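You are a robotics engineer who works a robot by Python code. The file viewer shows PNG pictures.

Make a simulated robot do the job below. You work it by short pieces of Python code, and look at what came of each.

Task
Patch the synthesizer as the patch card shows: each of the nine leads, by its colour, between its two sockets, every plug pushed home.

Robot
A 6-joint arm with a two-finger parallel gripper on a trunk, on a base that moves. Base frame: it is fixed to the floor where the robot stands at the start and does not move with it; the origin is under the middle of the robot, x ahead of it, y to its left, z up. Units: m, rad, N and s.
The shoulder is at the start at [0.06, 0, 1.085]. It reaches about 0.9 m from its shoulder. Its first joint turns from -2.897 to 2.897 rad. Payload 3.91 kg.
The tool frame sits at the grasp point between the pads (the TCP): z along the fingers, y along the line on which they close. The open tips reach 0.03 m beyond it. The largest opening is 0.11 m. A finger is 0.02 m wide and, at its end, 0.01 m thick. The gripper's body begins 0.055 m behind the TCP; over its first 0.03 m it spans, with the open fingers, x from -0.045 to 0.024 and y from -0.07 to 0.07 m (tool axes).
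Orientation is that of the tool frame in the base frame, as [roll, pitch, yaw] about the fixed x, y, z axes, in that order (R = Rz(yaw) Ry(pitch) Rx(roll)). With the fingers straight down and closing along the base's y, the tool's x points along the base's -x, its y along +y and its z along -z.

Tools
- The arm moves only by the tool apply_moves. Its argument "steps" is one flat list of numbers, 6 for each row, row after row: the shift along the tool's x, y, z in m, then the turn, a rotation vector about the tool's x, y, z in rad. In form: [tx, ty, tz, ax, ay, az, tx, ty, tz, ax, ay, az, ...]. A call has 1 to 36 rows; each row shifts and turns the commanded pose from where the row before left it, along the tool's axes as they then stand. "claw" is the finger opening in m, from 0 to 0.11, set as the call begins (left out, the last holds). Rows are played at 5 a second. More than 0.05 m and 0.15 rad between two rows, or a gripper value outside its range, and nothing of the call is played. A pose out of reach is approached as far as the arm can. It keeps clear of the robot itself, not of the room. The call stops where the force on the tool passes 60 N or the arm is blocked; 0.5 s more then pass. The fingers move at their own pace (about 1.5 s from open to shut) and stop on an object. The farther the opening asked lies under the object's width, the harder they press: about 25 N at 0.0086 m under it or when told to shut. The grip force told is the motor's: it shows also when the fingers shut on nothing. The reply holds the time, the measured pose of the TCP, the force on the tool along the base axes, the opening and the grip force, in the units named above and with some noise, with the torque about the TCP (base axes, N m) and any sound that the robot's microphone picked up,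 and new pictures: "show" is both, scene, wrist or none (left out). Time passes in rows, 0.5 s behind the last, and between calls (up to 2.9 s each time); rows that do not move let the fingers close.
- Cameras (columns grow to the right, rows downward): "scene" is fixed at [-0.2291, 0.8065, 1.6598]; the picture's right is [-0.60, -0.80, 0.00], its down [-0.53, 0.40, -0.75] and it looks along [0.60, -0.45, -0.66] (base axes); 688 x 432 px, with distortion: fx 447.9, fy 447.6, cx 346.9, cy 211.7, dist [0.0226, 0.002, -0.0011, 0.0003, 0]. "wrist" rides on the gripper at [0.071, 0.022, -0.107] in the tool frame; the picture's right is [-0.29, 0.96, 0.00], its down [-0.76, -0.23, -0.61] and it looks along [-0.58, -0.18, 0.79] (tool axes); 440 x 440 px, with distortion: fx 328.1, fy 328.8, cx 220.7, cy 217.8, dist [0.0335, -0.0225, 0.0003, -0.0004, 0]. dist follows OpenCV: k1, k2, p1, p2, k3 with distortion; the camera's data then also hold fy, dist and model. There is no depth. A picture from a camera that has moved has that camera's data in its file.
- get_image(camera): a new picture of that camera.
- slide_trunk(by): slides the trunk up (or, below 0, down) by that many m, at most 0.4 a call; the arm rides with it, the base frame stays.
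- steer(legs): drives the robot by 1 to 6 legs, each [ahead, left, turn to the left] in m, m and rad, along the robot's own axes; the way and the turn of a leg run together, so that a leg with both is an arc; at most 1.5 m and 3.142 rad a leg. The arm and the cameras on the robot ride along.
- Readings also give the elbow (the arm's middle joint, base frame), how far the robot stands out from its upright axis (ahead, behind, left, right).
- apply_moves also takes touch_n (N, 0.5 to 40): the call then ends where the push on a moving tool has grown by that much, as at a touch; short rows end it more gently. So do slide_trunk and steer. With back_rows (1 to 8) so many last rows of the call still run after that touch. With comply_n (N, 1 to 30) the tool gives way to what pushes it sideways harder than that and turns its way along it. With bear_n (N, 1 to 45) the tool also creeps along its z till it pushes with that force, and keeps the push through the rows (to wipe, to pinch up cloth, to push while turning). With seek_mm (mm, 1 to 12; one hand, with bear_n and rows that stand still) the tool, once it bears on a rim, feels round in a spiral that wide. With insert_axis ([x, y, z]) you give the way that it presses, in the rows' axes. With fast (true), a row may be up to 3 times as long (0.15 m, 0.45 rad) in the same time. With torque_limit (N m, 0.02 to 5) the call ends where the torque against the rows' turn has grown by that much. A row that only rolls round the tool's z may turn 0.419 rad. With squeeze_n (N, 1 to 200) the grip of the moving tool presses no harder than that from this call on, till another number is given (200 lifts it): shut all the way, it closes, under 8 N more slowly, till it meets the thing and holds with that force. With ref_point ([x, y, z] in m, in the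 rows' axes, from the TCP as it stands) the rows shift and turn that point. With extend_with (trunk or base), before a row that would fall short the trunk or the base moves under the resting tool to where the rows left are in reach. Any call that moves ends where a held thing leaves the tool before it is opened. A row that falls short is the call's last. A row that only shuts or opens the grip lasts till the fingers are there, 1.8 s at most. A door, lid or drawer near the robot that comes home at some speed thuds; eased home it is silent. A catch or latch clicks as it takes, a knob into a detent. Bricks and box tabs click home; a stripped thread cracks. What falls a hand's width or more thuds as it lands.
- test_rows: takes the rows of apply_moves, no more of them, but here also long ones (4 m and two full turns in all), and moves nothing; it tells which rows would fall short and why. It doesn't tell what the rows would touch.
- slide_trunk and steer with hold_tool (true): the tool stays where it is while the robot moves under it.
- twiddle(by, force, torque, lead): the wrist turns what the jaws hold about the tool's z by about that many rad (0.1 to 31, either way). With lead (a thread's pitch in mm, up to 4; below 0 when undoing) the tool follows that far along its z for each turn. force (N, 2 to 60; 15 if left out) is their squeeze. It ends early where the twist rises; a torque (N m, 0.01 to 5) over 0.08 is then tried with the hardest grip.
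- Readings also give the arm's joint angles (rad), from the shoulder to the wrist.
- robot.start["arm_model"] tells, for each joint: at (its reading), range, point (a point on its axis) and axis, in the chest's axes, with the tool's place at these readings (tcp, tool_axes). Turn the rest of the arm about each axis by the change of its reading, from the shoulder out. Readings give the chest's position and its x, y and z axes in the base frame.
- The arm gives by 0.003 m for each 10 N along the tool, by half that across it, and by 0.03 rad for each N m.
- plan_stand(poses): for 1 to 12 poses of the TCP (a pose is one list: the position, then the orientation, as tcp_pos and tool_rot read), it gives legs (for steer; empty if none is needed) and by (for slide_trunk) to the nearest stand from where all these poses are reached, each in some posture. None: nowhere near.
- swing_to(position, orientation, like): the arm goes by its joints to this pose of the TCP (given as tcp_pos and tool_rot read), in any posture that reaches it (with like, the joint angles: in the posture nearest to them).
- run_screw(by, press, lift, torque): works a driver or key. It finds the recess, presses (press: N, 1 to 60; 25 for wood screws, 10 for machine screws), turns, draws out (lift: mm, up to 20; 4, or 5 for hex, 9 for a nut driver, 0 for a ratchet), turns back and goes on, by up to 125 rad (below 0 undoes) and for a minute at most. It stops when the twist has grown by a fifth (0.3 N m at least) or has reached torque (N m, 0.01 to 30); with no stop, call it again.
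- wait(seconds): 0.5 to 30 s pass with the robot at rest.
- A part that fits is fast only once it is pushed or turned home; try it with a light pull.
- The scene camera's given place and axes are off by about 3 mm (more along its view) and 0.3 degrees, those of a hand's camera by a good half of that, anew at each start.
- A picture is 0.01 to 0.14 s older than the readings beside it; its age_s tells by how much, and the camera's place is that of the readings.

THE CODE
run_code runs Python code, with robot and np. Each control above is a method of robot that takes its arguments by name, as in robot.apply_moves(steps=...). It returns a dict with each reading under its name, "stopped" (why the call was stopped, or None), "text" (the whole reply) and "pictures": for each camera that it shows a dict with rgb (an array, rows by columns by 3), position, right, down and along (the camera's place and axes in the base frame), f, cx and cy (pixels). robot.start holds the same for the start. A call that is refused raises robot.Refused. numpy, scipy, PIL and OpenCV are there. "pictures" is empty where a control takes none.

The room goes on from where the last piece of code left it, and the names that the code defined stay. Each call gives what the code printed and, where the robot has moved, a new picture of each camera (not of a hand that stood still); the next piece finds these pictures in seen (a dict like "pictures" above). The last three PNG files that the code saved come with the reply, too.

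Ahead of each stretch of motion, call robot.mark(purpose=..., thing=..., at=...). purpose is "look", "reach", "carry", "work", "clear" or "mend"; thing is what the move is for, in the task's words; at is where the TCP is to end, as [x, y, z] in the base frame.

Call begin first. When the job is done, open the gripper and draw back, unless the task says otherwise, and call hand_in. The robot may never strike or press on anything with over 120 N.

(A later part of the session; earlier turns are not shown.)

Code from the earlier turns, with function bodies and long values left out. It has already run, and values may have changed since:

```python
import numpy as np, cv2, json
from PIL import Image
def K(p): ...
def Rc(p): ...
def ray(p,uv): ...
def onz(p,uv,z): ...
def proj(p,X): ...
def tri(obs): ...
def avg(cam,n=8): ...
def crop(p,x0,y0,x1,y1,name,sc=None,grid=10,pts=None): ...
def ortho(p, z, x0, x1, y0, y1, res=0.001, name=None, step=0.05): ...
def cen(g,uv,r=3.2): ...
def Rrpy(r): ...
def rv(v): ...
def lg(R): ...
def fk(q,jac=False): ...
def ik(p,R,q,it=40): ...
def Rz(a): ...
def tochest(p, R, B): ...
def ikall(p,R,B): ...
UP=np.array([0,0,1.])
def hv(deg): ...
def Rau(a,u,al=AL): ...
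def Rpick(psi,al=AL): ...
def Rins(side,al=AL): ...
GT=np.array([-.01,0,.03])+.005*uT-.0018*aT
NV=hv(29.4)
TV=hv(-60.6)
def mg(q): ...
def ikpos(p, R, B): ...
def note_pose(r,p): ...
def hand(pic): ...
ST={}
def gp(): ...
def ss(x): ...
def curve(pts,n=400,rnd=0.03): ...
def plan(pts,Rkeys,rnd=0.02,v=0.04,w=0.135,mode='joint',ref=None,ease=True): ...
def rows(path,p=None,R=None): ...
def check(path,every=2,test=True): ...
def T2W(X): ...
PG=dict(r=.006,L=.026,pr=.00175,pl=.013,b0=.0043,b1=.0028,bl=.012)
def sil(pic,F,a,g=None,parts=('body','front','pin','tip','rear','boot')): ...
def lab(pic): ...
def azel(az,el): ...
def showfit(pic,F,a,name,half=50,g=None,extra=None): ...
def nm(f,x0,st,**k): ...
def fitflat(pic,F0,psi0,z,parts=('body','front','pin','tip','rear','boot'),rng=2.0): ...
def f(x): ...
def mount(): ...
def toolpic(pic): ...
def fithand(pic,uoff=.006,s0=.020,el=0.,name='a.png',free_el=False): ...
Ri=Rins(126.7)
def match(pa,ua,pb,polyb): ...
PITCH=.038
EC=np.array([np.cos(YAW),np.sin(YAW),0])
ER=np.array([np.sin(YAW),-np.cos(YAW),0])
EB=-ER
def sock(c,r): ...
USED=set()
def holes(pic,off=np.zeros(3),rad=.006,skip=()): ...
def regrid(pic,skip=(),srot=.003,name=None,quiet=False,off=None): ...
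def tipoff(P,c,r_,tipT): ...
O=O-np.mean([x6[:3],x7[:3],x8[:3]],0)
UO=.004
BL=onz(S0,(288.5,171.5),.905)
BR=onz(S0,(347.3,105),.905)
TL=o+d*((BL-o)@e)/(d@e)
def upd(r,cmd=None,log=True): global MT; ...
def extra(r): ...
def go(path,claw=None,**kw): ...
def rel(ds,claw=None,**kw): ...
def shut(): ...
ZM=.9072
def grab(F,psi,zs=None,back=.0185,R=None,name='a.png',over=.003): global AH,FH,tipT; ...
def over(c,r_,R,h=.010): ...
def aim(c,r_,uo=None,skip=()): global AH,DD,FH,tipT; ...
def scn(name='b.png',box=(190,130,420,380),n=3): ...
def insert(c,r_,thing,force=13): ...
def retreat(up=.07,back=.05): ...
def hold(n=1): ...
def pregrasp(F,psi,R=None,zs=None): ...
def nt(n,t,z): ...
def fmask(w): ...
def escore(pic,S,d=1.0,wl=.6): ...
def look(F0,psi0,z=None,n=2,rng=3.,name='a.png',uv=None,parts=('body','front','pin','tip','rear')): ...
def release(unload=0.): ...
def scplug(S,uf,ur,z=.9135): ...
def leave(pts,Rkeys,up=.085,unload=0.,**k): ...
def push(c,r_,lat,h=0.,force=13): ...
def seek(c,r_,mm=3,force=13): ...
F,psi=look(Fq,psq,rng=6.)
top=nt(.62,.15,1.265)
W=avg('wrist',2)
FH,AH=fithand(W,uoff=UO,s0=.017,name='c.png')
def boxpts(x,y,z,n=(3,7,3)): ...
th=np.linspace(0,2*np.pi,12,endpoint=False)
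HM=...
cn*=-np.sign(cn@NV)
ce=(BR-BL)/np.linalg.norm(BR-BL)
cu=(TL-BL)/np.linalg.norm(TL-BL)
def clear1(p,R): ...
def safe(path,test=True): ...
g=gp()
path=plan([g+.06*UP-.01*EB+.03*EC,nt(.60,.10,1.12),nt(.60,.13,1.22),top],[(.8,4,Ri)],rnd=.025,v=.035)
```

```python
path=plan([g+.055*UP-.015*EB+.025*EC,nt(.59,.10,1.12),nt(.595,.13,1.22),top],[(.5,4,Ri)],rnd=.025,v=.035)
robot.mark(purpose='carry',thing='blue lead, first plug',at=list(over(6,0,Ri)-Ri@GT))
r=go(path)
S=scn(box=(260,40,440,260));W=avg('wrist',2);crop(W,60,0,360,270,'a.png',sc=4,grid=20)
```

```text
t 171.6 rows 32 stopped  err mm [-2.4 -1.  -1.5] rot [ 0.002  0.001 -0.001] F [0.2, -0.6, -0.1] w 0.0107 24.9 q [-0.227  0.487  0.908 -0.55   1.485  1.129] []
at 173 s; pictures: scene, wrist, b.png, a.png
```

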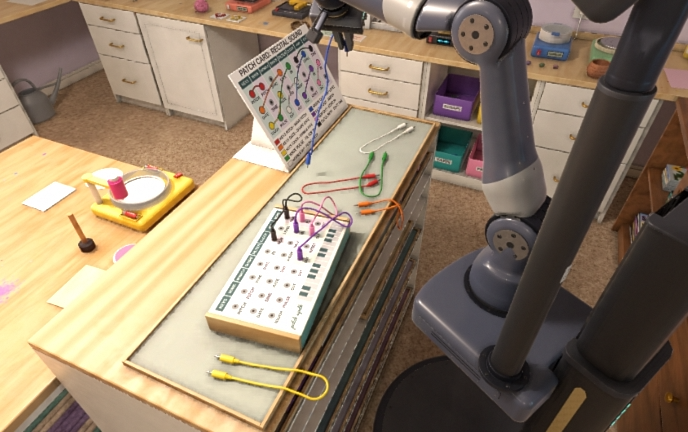

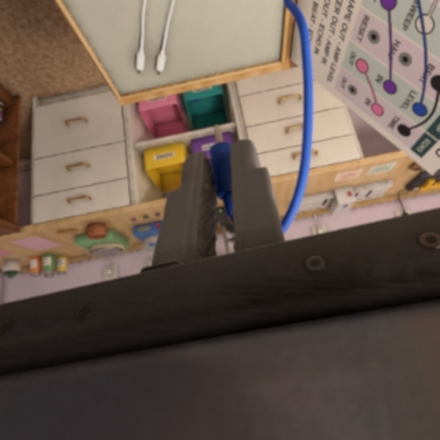

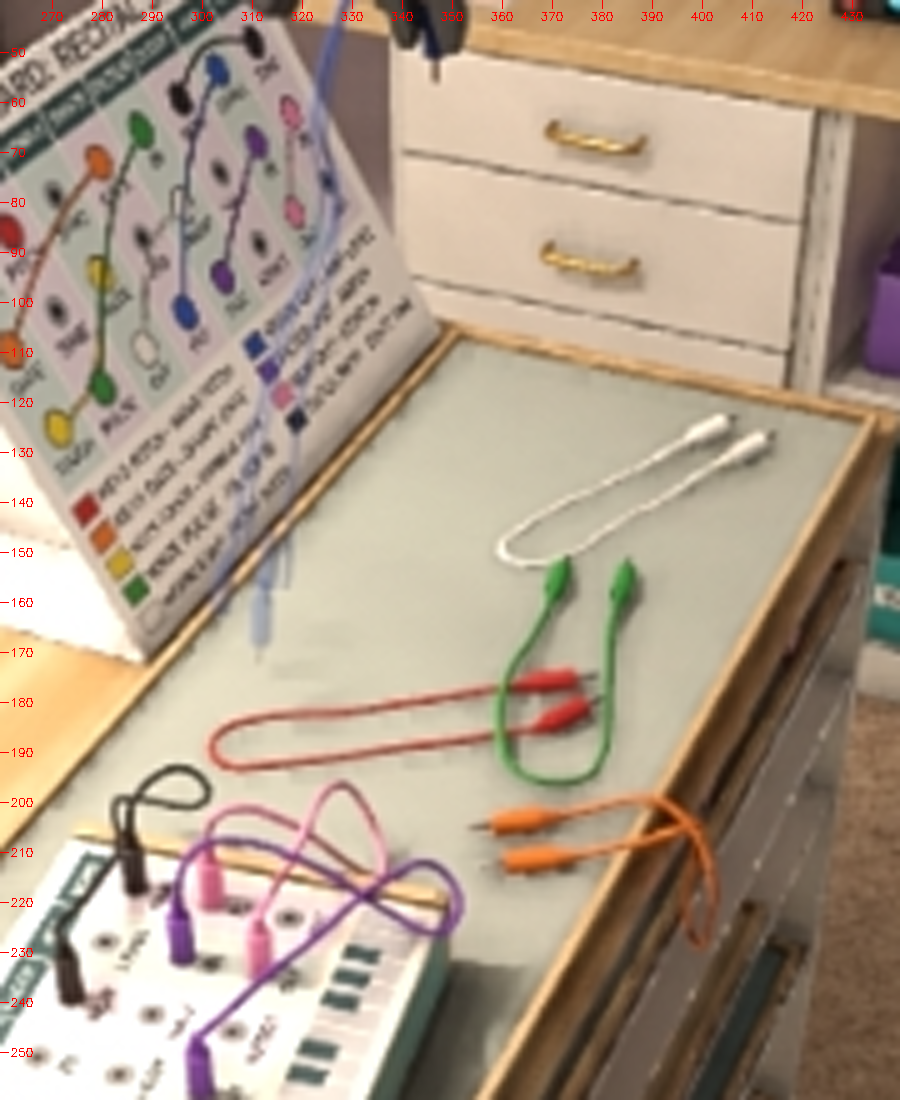

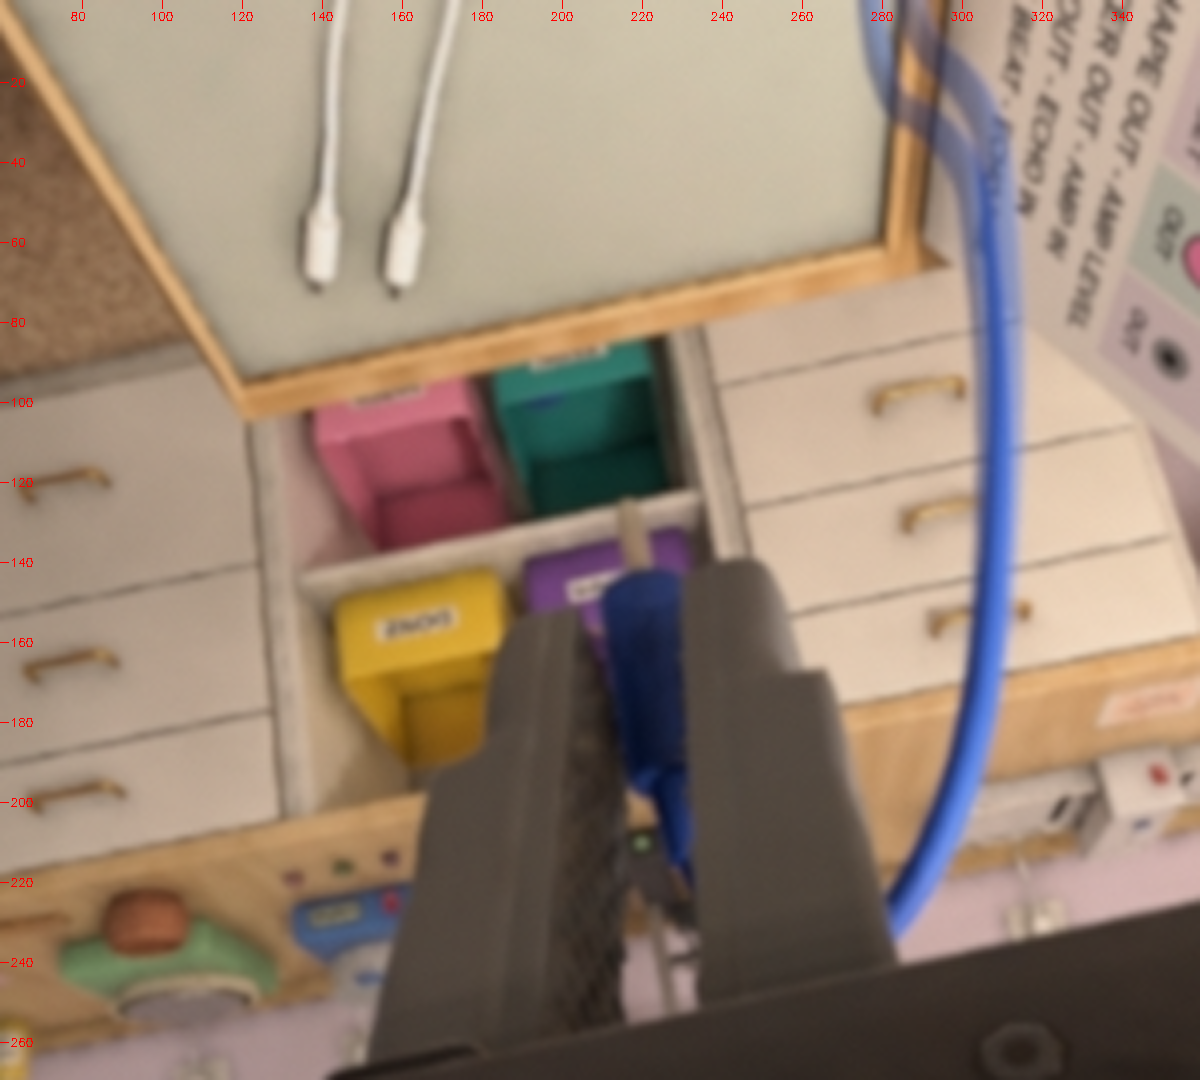

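```python
ims=[robot.get_image(camera='scene')['pictures']['scene'] for i in range(6)]
Image.fromarray(np.concatenate([cv2.resize(p['rgb'][30:200,290:350],None,fx=4,fy=4,interpolation=cv2.INTER_CUBIC) for p in ims],1)).save('a.png')
S=ims[-1]
ortho(S,.912,.35,.85,-.15,.5,.0005,'b.png')
W=avg('wrist',1);Image.fromarray(W['rgb']).save('c.png')
```

```text
at 180 s; pictures: a.png, b.png, c.png
```

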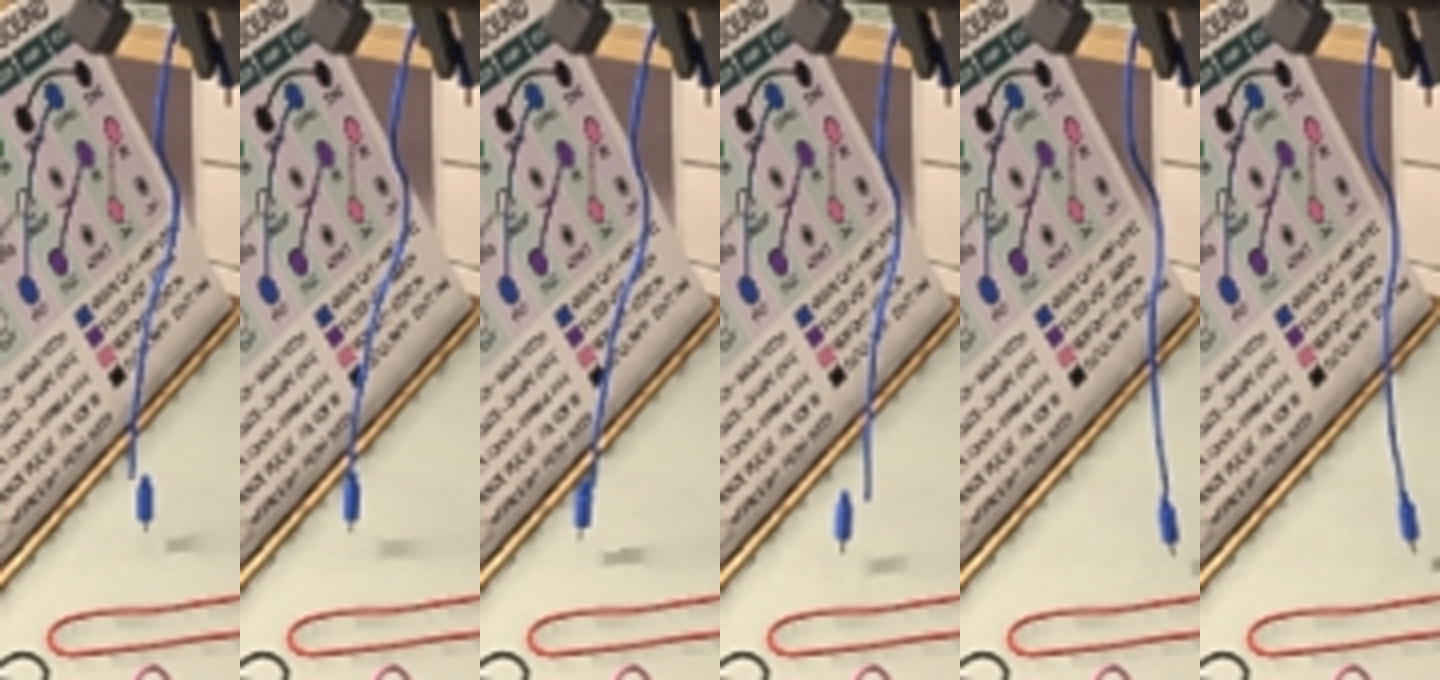

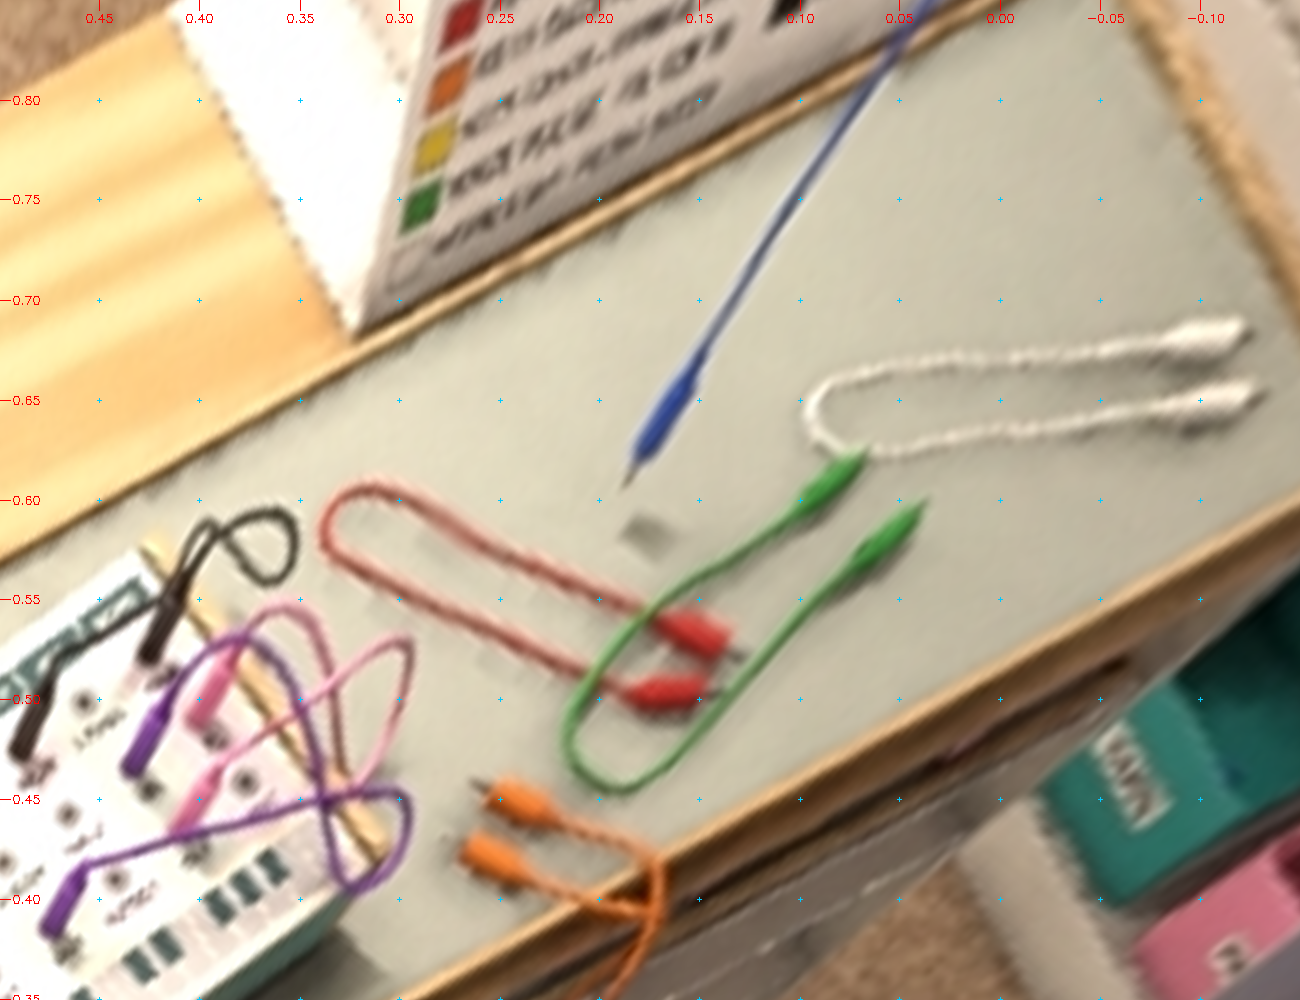

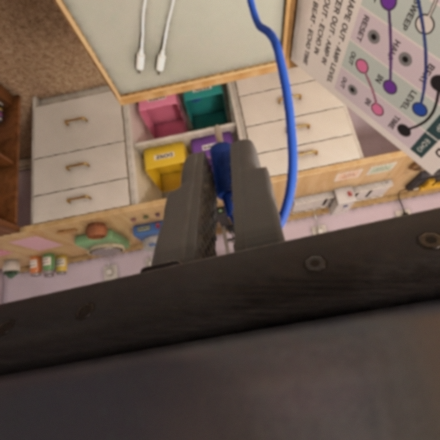

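```python
W=avg('wrist',1);FH,AH=fithand(W,uoff=.0037,s0=.017,name=None);tipT=FH+PG['pl']*AH
end=over(6,0,Ri,h=.007)
path=plan([[.668,.112,1.262],[.672,.115,1.222],nt(.66,.08,1.165),nt(.67,-.05,1.105),nt(.645,-.16,1.075),end+.045*UP+.007*ER,end+.002*UP+.007*ER,end],[(0,1,Ri,'slerp')],rnd=.006,v=.028)
safe(path)
```

```text
in hand: s,y,yaw [17.36  0.97  0.35] score 3.43 tip px [216.8 124.8]
rows 24 clear table,synth,plugs,card mm [112.  71.  51. 196.] at [23 23 23 11] | min elbow 0.73 min j6 1.32 max j6 1.48 max|j5| 0.62 max|j7| 2.07 step 0.08
every row is in reach
at 180 s; pictures: scene, wrist
```

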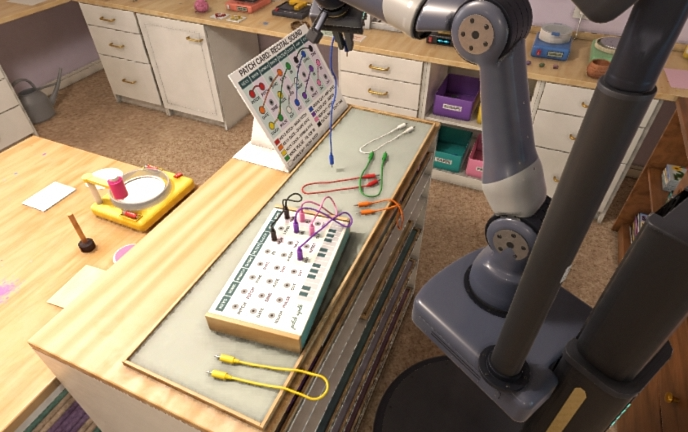

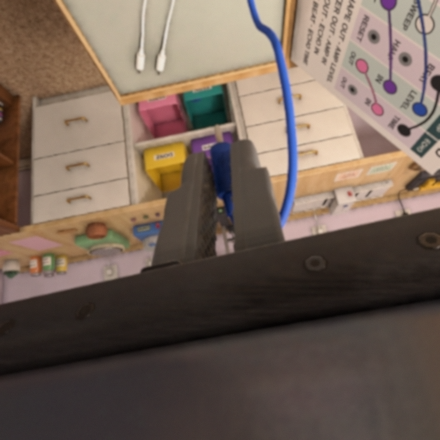

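```python
path=plan([[.668,.112,1.262],[.672,.115,1.222],nt(.66,.08,1.165),nt(.67,-.05,1.105),nt(.645,-.16,1.075),end+.04*UP+.007*ER],[(0,1,Ri,'slerp')],rnd=.01,v=.028)
for d in(.022*UP+.007*ER,.008*UP+.007*ER,.002*UP+.005*ER,np.zeros(3)): path.append((end+d-Ri@GT,Ri))
r=go(path)
aim(6,0,uo=.0037);scn(box=(240,130,400,290));
```

```text
t 185.4 rows 27 stopped  err mm [-0.  -0.3  0.6] rot [0.    0.002 0.002] F [0.7, -0.3, -0.1] w 0.0107 25.3 q [-0.911  0.789  1.271 -0.607  1.316  2.066] []
grid {(5, 1): 0.18, (5, 2): 0.18, (7, 2): 0.28} shift mm [ 0.82  0.17 -1.51] rot [-0.0031 -0.0006  0.0004]
in hand: s,y,yaw [17.19  1.3  -0.85] score 3.43 tip px [216.2 125.2]
tip - socket (right,front,up) mm [0.92 0.1  6.89] axis [0.001 0.017]
at 188 s; pictures: scene, wrist, a.png, b.png
```

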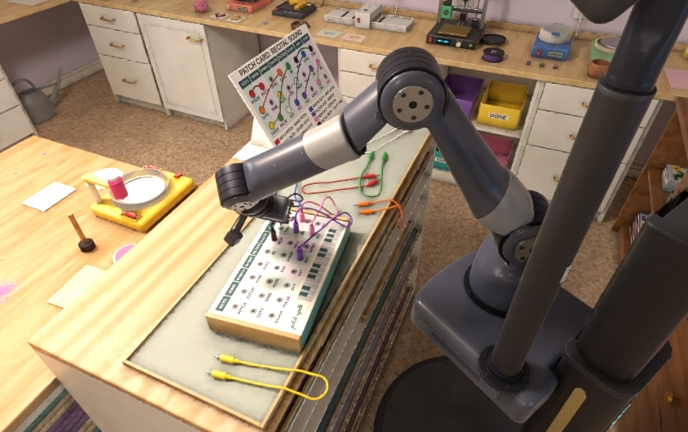

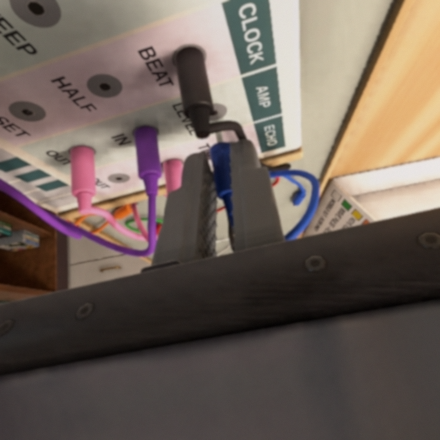

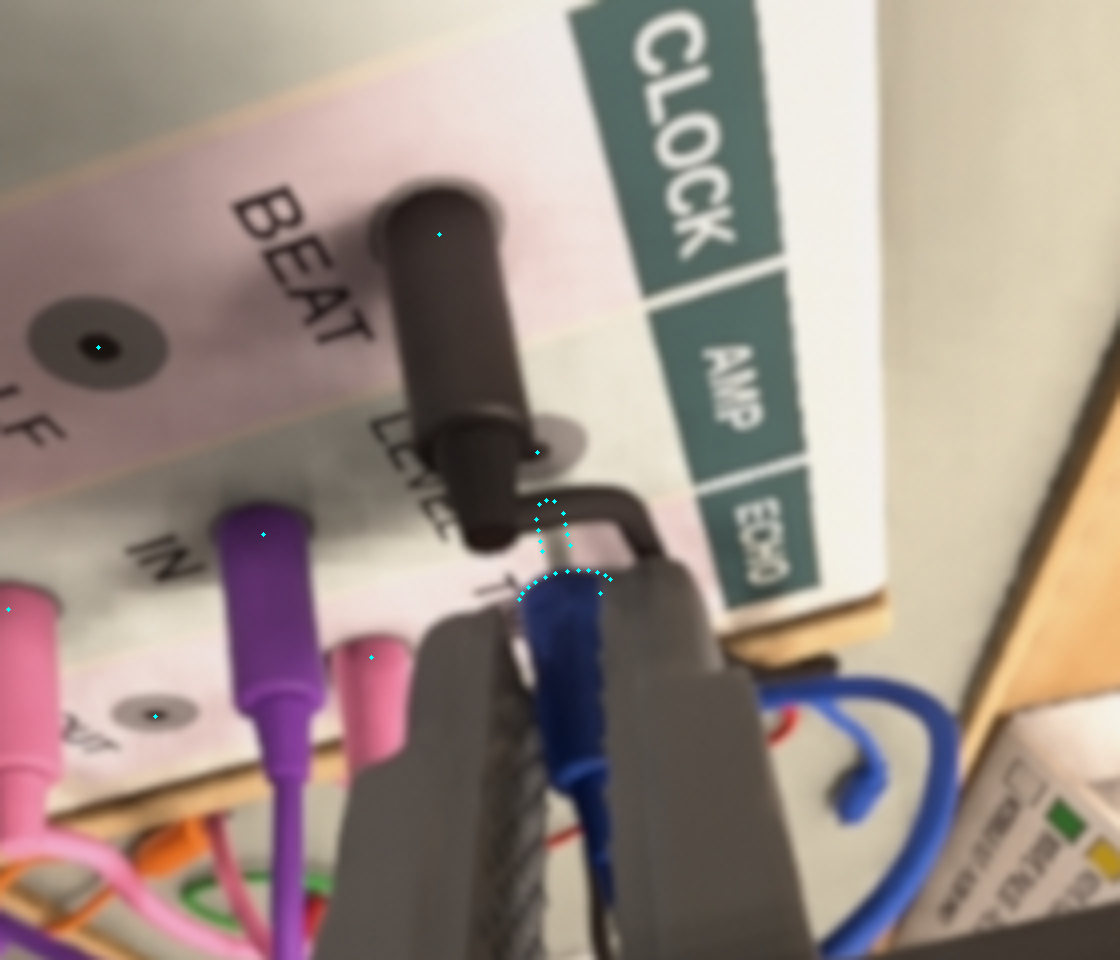

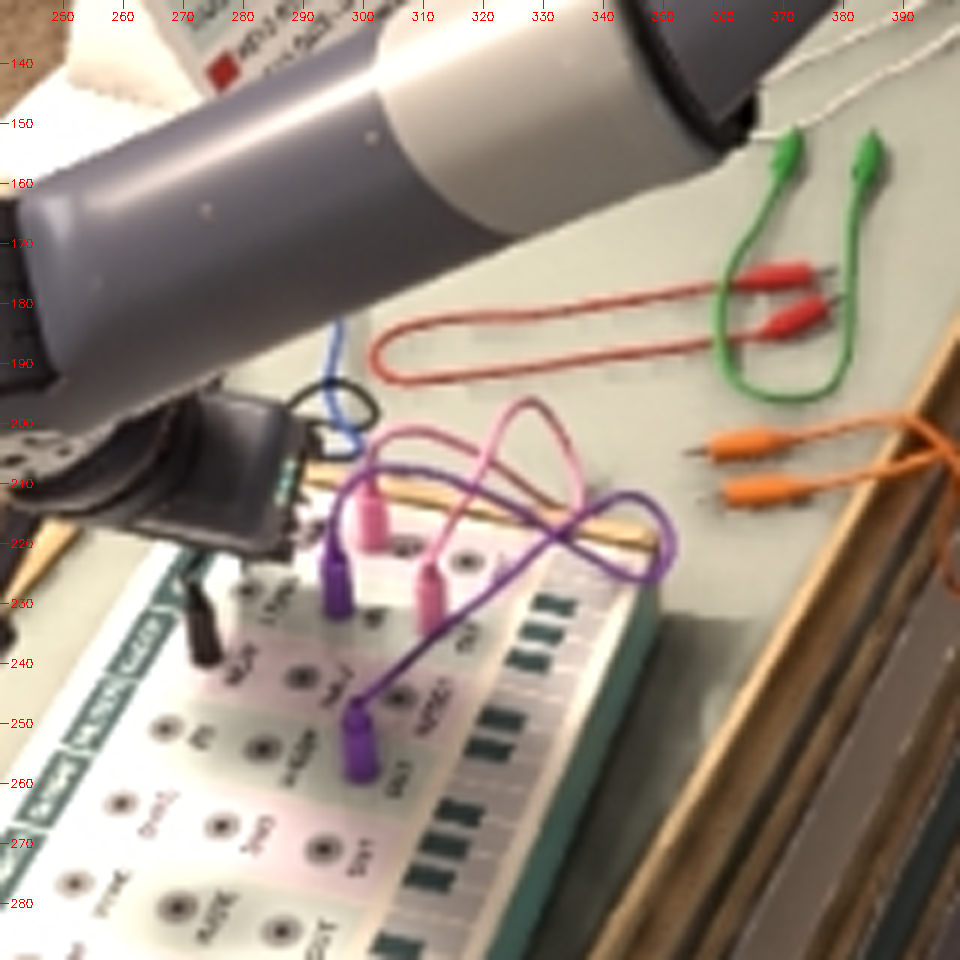

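```python
Wpre=ST['W']
r=insert(6,0,'blue plug into AMP LEVEL')
crop(Wpre,270,165,330,220,'b.png',sc=16,grid=5)
```

```text
t 190.9 rows 15 stopped stopped in row 12: the force on the tool changed by as much  err mm [-0.5  0.2  9.6] rot [-0.002 -0.003  0.003] F [-0.3, -0.3, 0.5] w 0.0107 24.9 q [-0.916  0.813  1.283 -0.616  1.286  2.093] []
grid {(4, 0): 0.04, (4, 1): 0.04, (5, 1): 0.11, (5, 2): 0.2, (7, 2): 0.07} shift mm [ 0.36  0.45 -0.21] rot [-0.0009  0.0002  0.0006]
tip - socket (right,front,up) mm [-1.52  0.04 -8.95] axis [0.004 0.015]
at 191 s; pictures: scene, wrist, a.png, b.png
```

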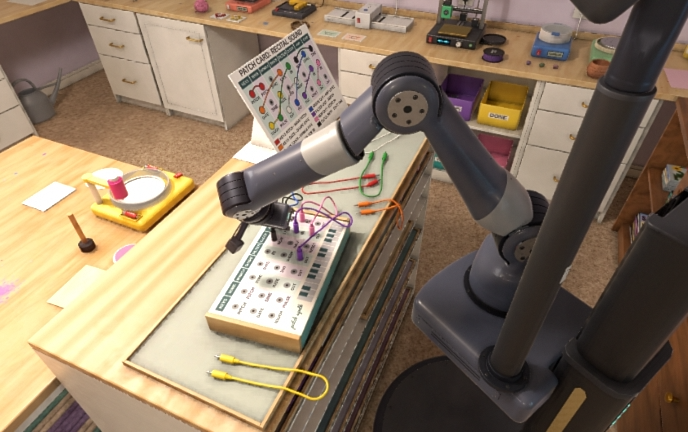

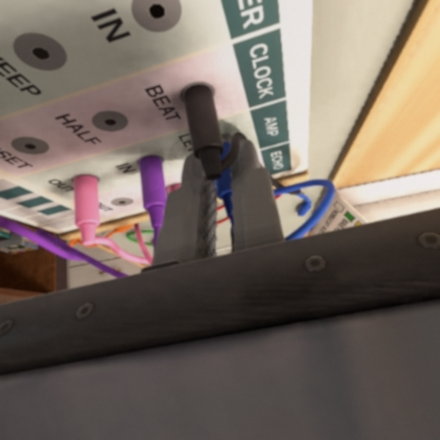

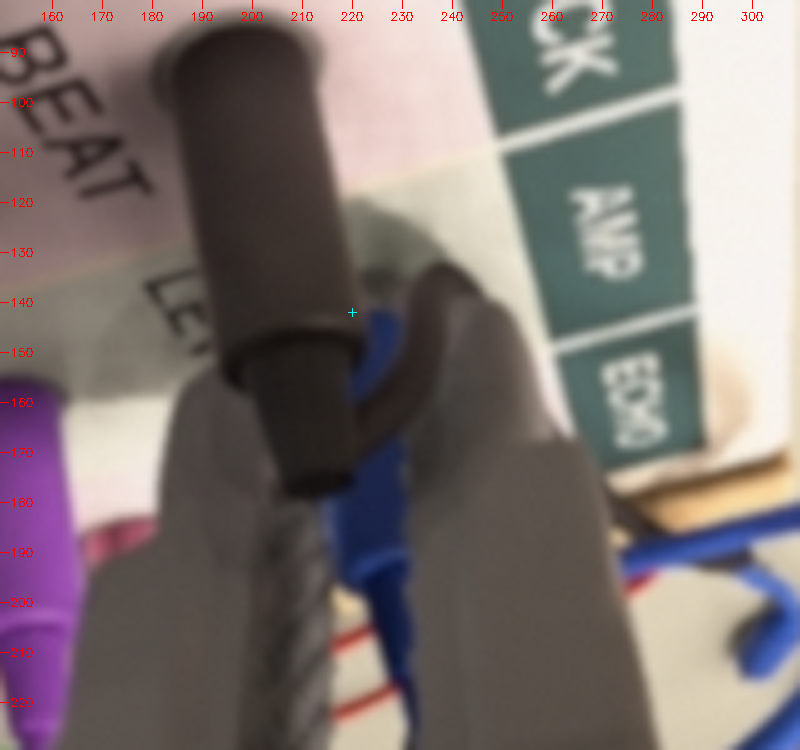

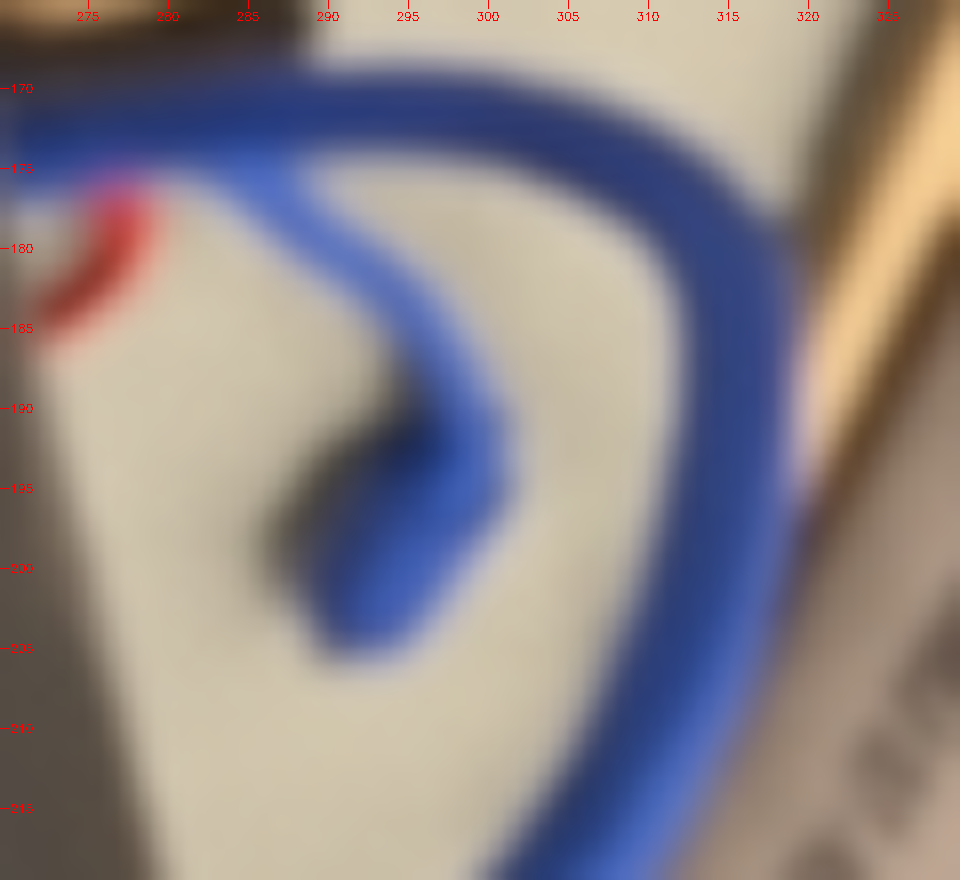

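```python
r=rel([-.0011*UP]*8,touch_n=13)
W=avg('wrist',6);P,x=regrid(W,skip=[(6,0)]);d=tipoff(P,6,0,tipT);print(r['moment'])
q=dict(W);q['rgb']=(255*(np.clip(W['rgb']/200.,0,1))**.7).astype(np.uint8)
crop(q,190,110,290,200,'a.png',sc=10,grid=10,pts=proj(P,[sock(6,0)]))
scn(box=(255,195,315,250),n=6);
```

```text
t 192.8 rows 8 stopped stopped in row 6: the force on the tool changed by as much a err mm [-0.1  0.   8.7] rot [-0.002 -0.006  0.004] F [-2.2, -0.5, 2.3] w 0.0107 25.3 q [-0.916  0.813  1.285 -0.62   1.285  2.096] []
grid {(4, 0): 0.04, (4, 1): 0.04, (5, 1): 0.11, (5, 2): 0.22, (7, 2): 0.08} shift mm [ 0.38  0.44 -0.24] rot [-0.0009  0.0005  0.0005]
tip - socket (right,front,up) mm [-1.49  0.03 -9.08] axis [0.006 0.014]
[-0.05, 0.04, -0.04]
at 193 s; pictures: scene, wrist, a.png, b.png
```

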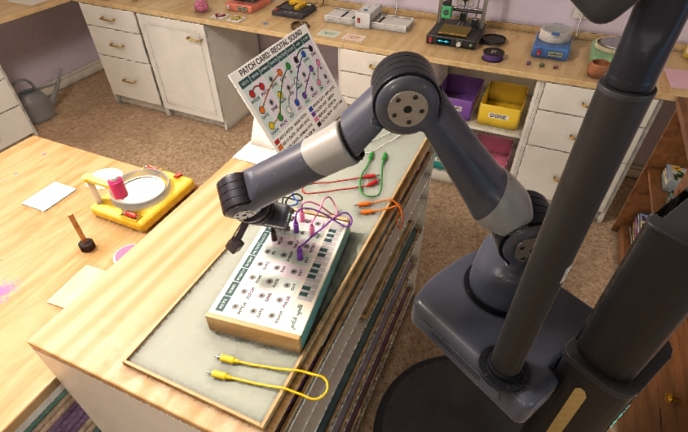

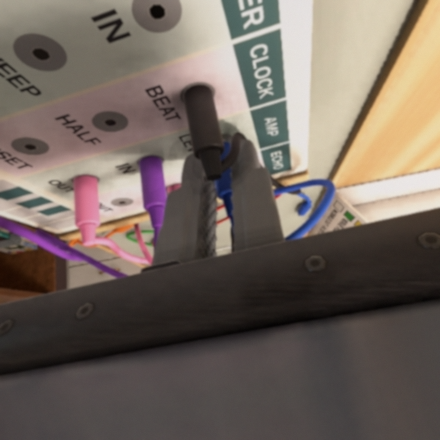

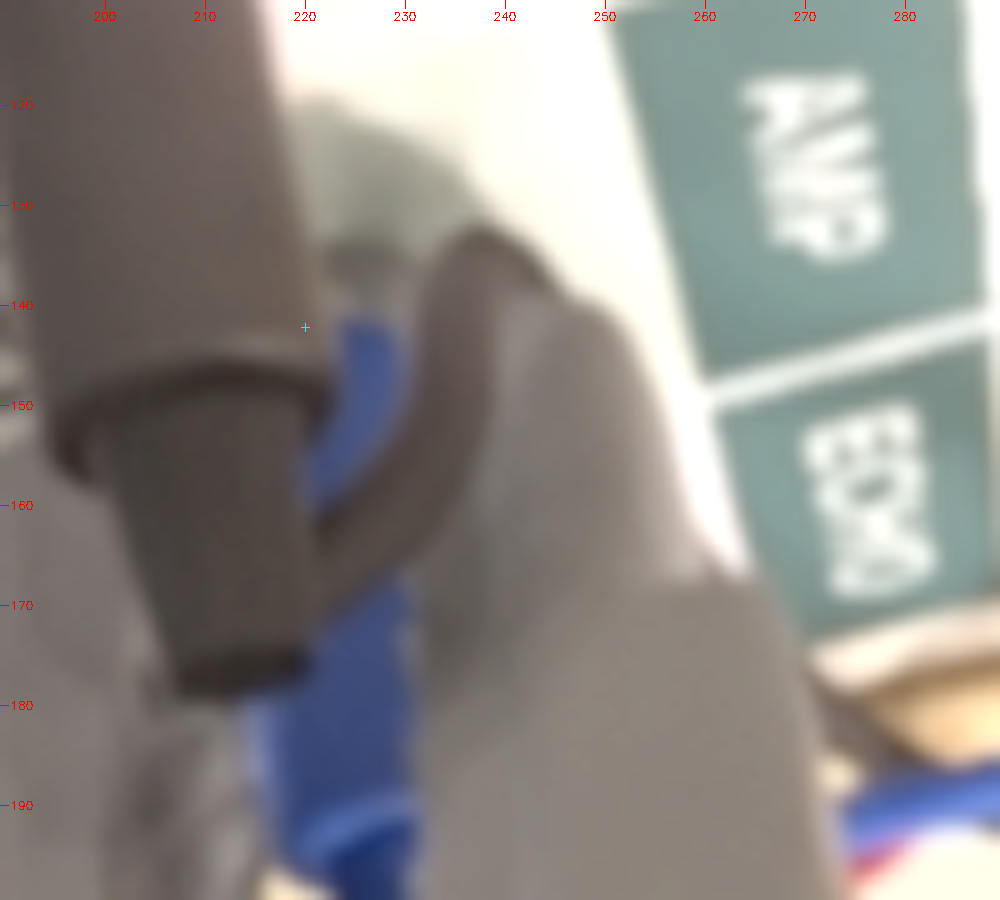

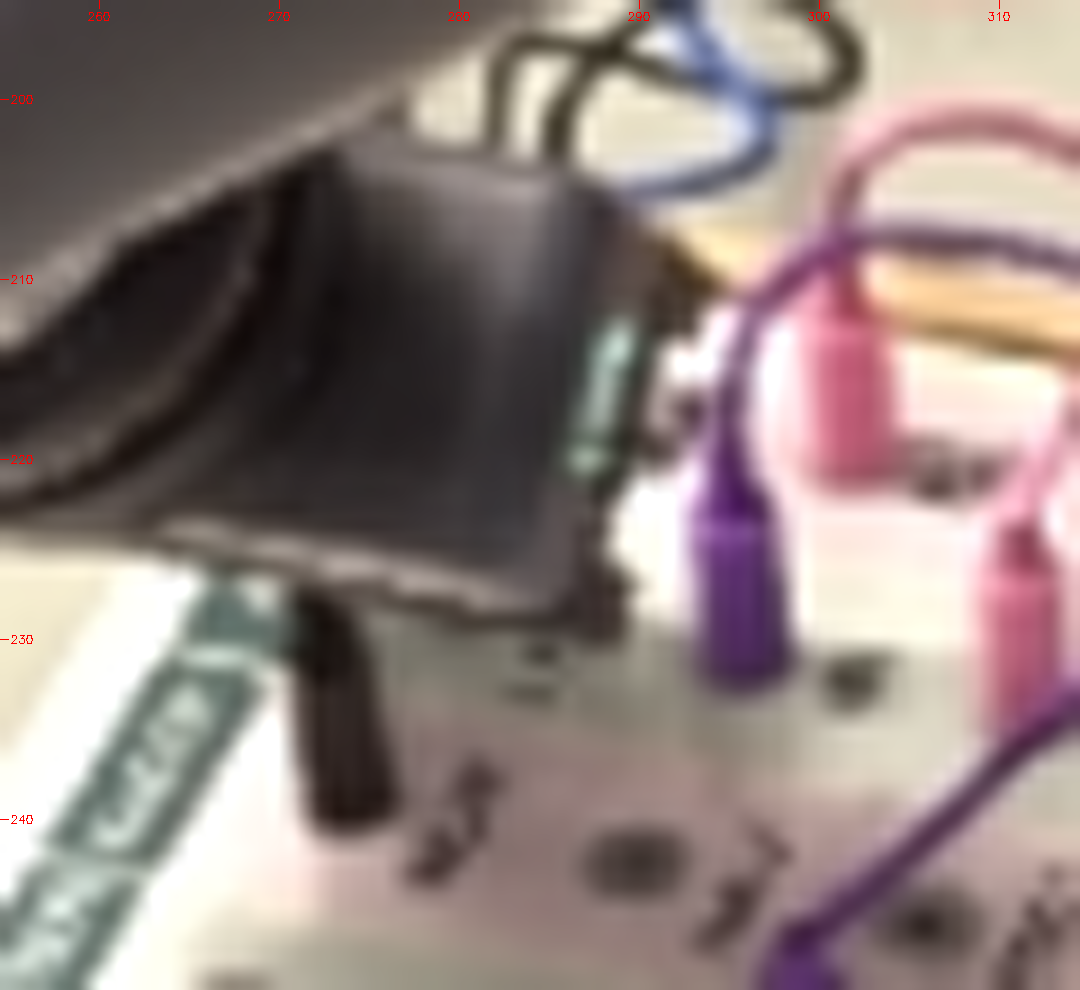

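```python
robot.mark(purpose='mend',thing='blue plug in AMP LEVEL: grip higher, clear of the black lead',at=[float(x) for x in ST['p']+.007*UP])
rel([np.zeros(3),.004*UP,.004*UP],claw=.017)
W=avg('wrist',3);q=dict(W);q['rgb']=(255*(np.clip(W['rgb']/200.,0,1))**.7).astype(np.uint8)
P,x=regrid(W,skip=[(6,0)]);d=tipoff(P,6,0,tipT)
crop(q,180,90,290,200,'a.png',sc=9,grid=10,pts=proj(P,[sock(6,0)]))
```

```text
t 194.0 rows 3 stopped  err mm [-1.  -0.4  0.7] rot [ 0.002  0.002 -0.004] F [0.1, 1.1, 0.2] w 0.0169 0.1 q [-0.915  0.799  1.279 -0.607  1.304  2.082] []
grid {(4, 1): 0.12, (5, 1): 0.04, (5, 2): 0.41, (7, 2): 0.23} shift mm [ 0.08  0.01 -0.32] rot [-0.0017 -0.0002 -0.0002]
tip - socket (right,front,up) mm [-1.73  1.23 -0.85] axis [0.001 0.016]
at 195 s; pictures: scene, wrist, a.png
```

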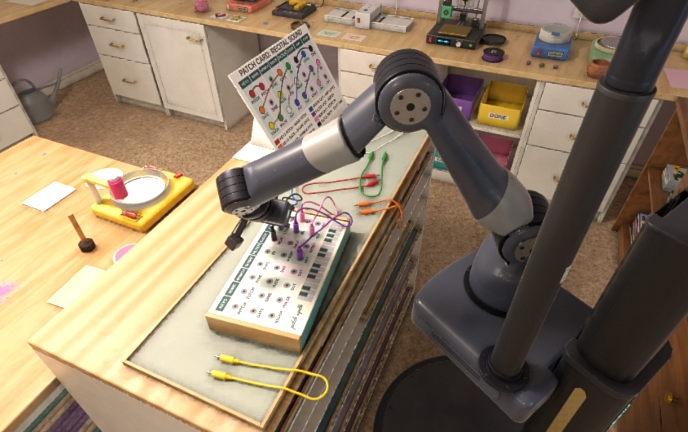

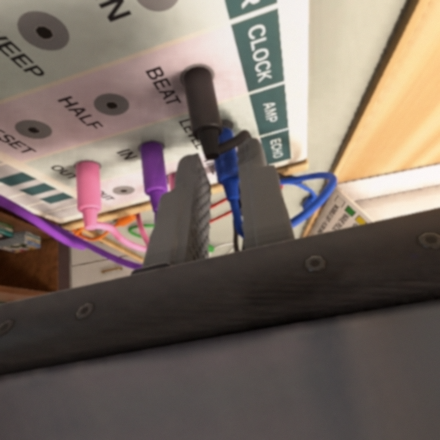

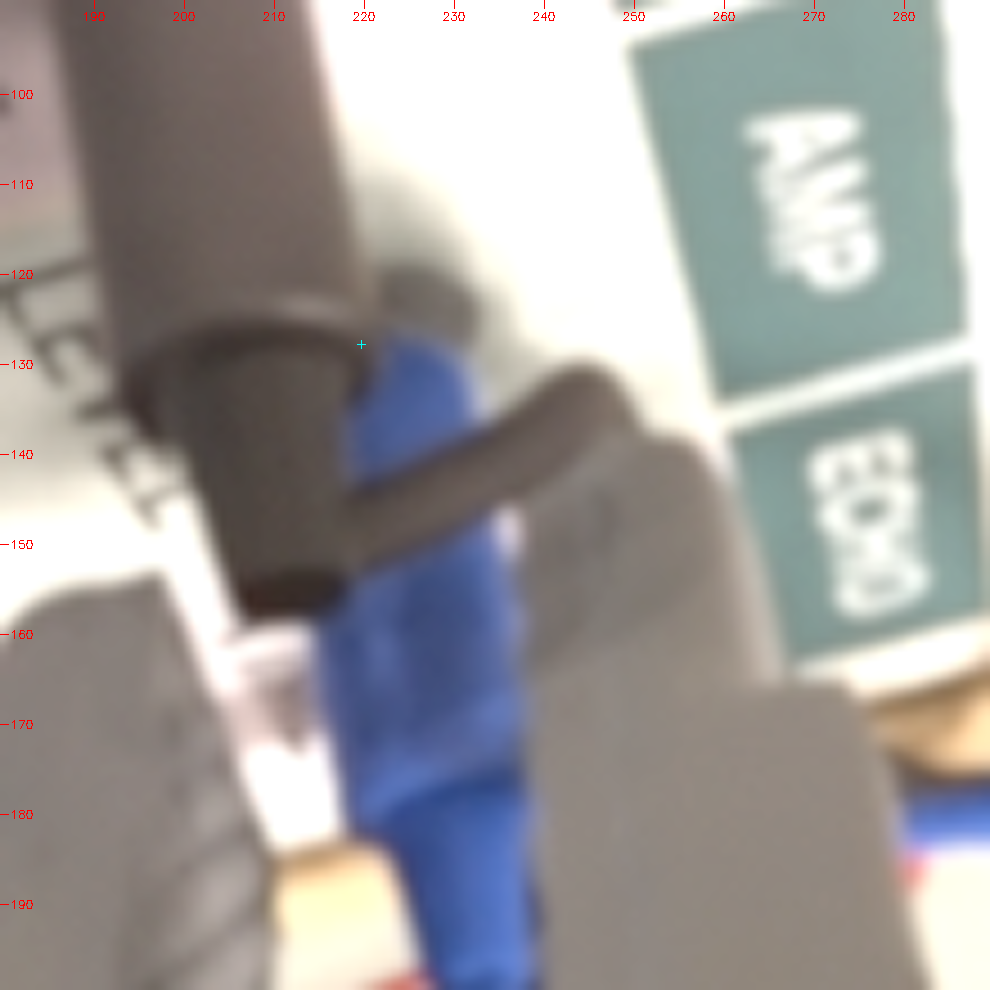

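```python
rel([.0015*EB],claw=0.)
rel([np.zeros(3)])
robot.mark(purpose='work',thing='blue plug into AMP LEVEL',at=[float(x) for x in ST['p']-.005*UP])
r=rel([-.0011*UP]*10,touch_n=14)
W=avg('wrist',3);q=dict(W);q['rgb']=(255*(np.clip(W['rgb']/200.,0,1))**.7).astype(np.uint8)
P,x=regrid(W,skip=[(6,0)]);d=tipoff(P,6,0,tipT)
crop(q,180,90,290,200,'a.png',sc=9,grid=10,pts=proj(P,[sock(6,0)]))
```

```text
t 195.9 rows 1 stopped  err mm [ 0.4 -0.9  1. ] rot [-0.004  0.006 -0.004] F [-2.9, -1.0, 2.8] w 0.0106 25.6 q [-0.913  0.806  1.269 -0.607  1.311  2.077] []
t 196.4 rows 1 stopped  err mm [ 0.3 -0.5  0.7] rot [-0.004  0.003 -0.003] F [-1.4, -0.9, 2.0] w 0.0106 24.9 q [-0.913  0.806  1.267 -0.607  1.312  2.077] []
t 199.1 rows 10 stopped stopped in row 10: the force on the tool changed by as much  err mm [-0.6  0.8  6.8] rot [-0.002 -0.002 -0.001] F [-1.5, 0.1, 2.2] w 0.0106 25.3 q [-0.915  0.813  1.271 -0.613  1.302  2.089] ['heard: snap']
grid {(4, 1): 0.1, (5, 1): 0.14, (5, 2): 0.06, (7, 2): 0.07} shift mm [ 0.94  0.07 -0.81] rot [-0.0013 -0.0006 -0.001 ]
tip - socket (right,front,up) mm [-1.68 -0.82 -5.02] axis [0.005 0.016]
at 199 s; pictures: scene, wrist, a.png
```

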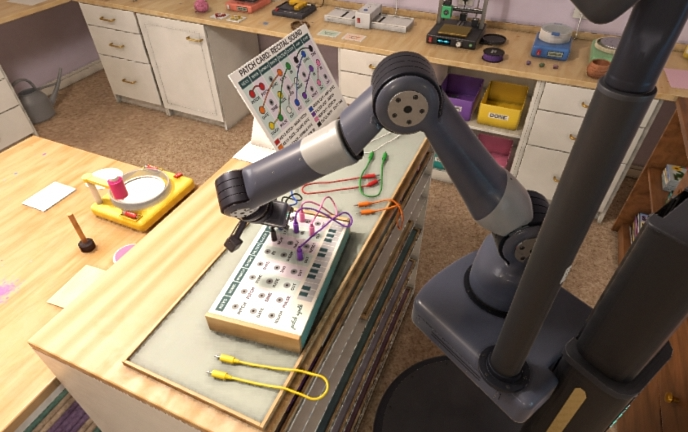

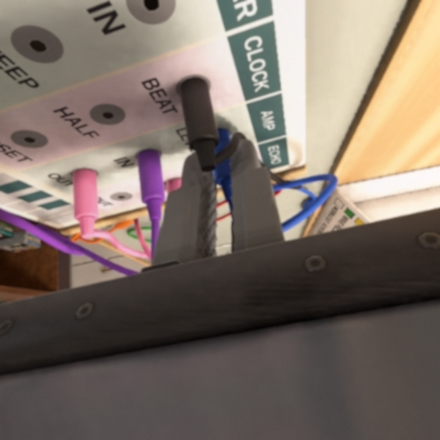

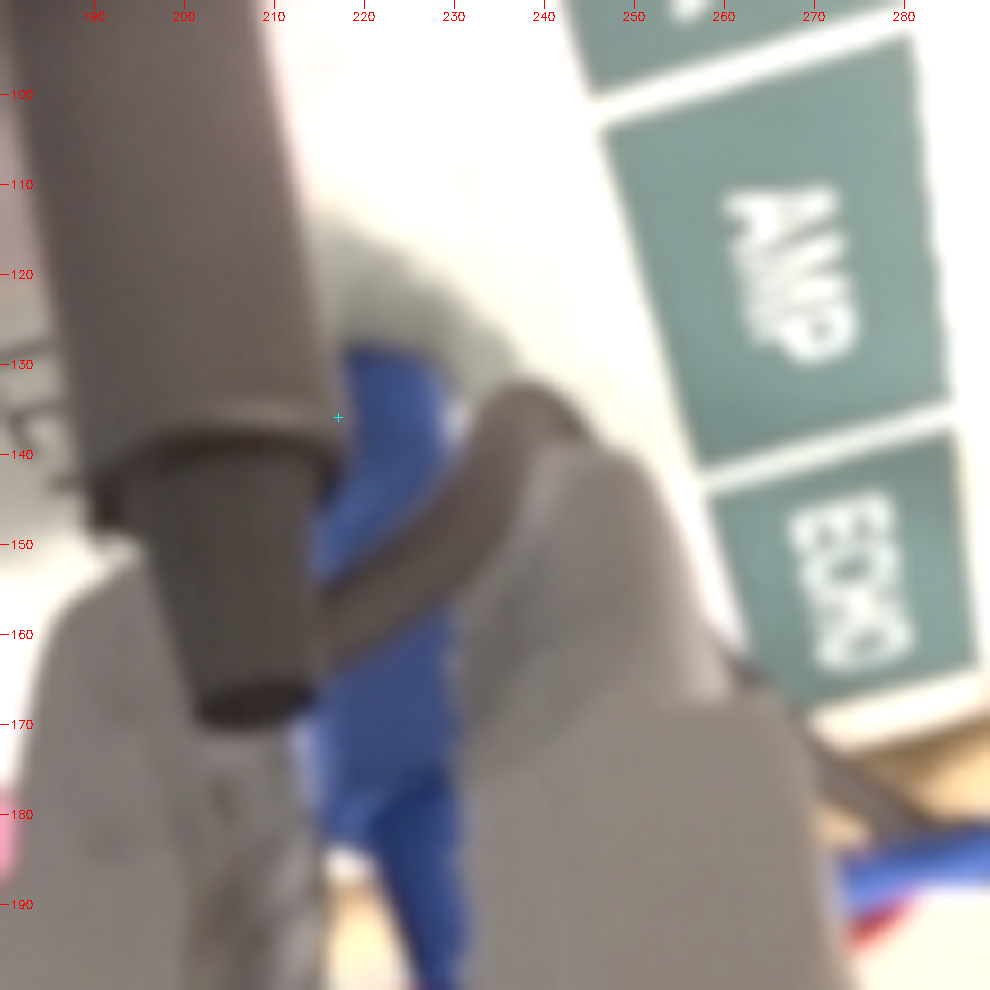

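```python
USED.add((6,0))
X=[onz(Wpre,u,.9125) for u in[(298.5,193),(296.5,196.5),(292.3,202.3)]];print(np.round(X,3))
d=X[2]-X[0];psp=np.degrees(np.arctan2(d[1],d[0]));print(psp,np.linalg.norm(d))
Fp=(X[0]+X[2])/2+.018*hv(psp);print(Fp,Fp@NV,Fp@TV)
pre,R=pregrasp(Fp,psp);pre=pre+.01*UP
path=leave([[.55,.38,1.11],pre+.08*UP,pre],[(1.5,4.1,R)],up=.09);safe(path)
```

```text
[[0.657 0.296 0.912]
 [0.662 0.285 0.912]
 [0.668 0.266 0.912]]
-69.77838075281532 0.03132743619639497
[0.66905804 0.26418573 0.9125    ] 0.7125823694886728 0.09828084181926301
rows 29 clear table,synth,plugs,card mm [41. 59. 39. 38.] at [28  0  0 28] | min elbow 0.87 min j6 1.3 max j6 1.61 max|j5| 0.96 max|j7| 2.08 step 0.15
every row is in reach
at 199 s; pictures: scene, wrist
```

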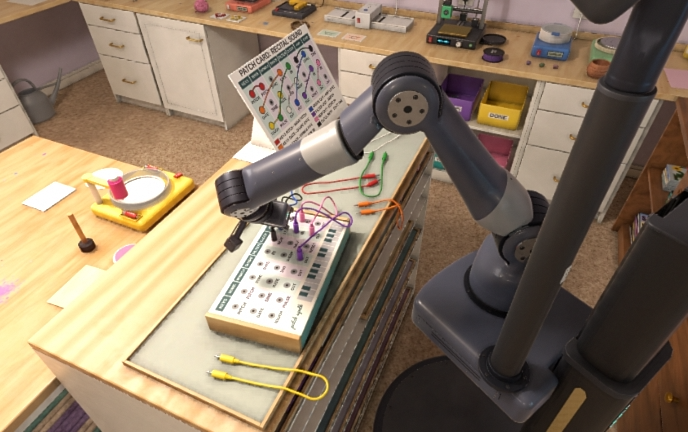

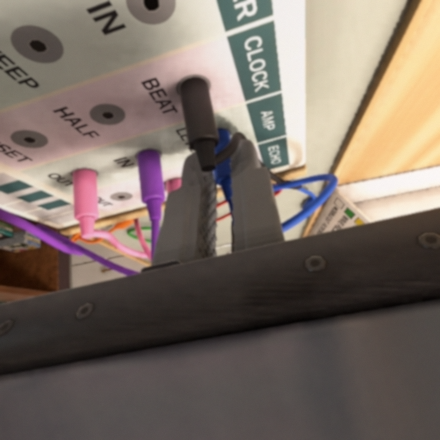

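```python
robot.mark(purpose='reach',thing='blue lead, second plug',at=list(pre-R@GT))
r=go(path,claw=.021)
F,psi=look(Fp,psp,rng=7.)
scn(box=(220,130,400,290));
R=Rpick(psi);G=F-.0185*hv(psi);G[2]=ZM+.005;print(clear1(G-R@GT,R))
```

```text
t 206.4 rows 29 stopped  err mm [-1.2  0.7  0.5] rot [ 0.001 -0.003  0.   ] F [0.3, -0.1, -0.7] w 0.0209 0.0 q [-0.499  1.152  0.888 -0.963  1.412 -1.101] []
plug [0.6749 0.2715 0.9122] -62.7 score 2.32 shift [ 0.8 -0.4  0. ]
(array([0.01146452, 0.04504591, 0.0643082 , 0.0337311 ]), array([-0.49100265,  1.16672736,  0.96888357, -1.0314542 ,  1.26892815,
       -1.08625285]))
at 206 s; pictures: scene, wrist, a.png, b.png
```

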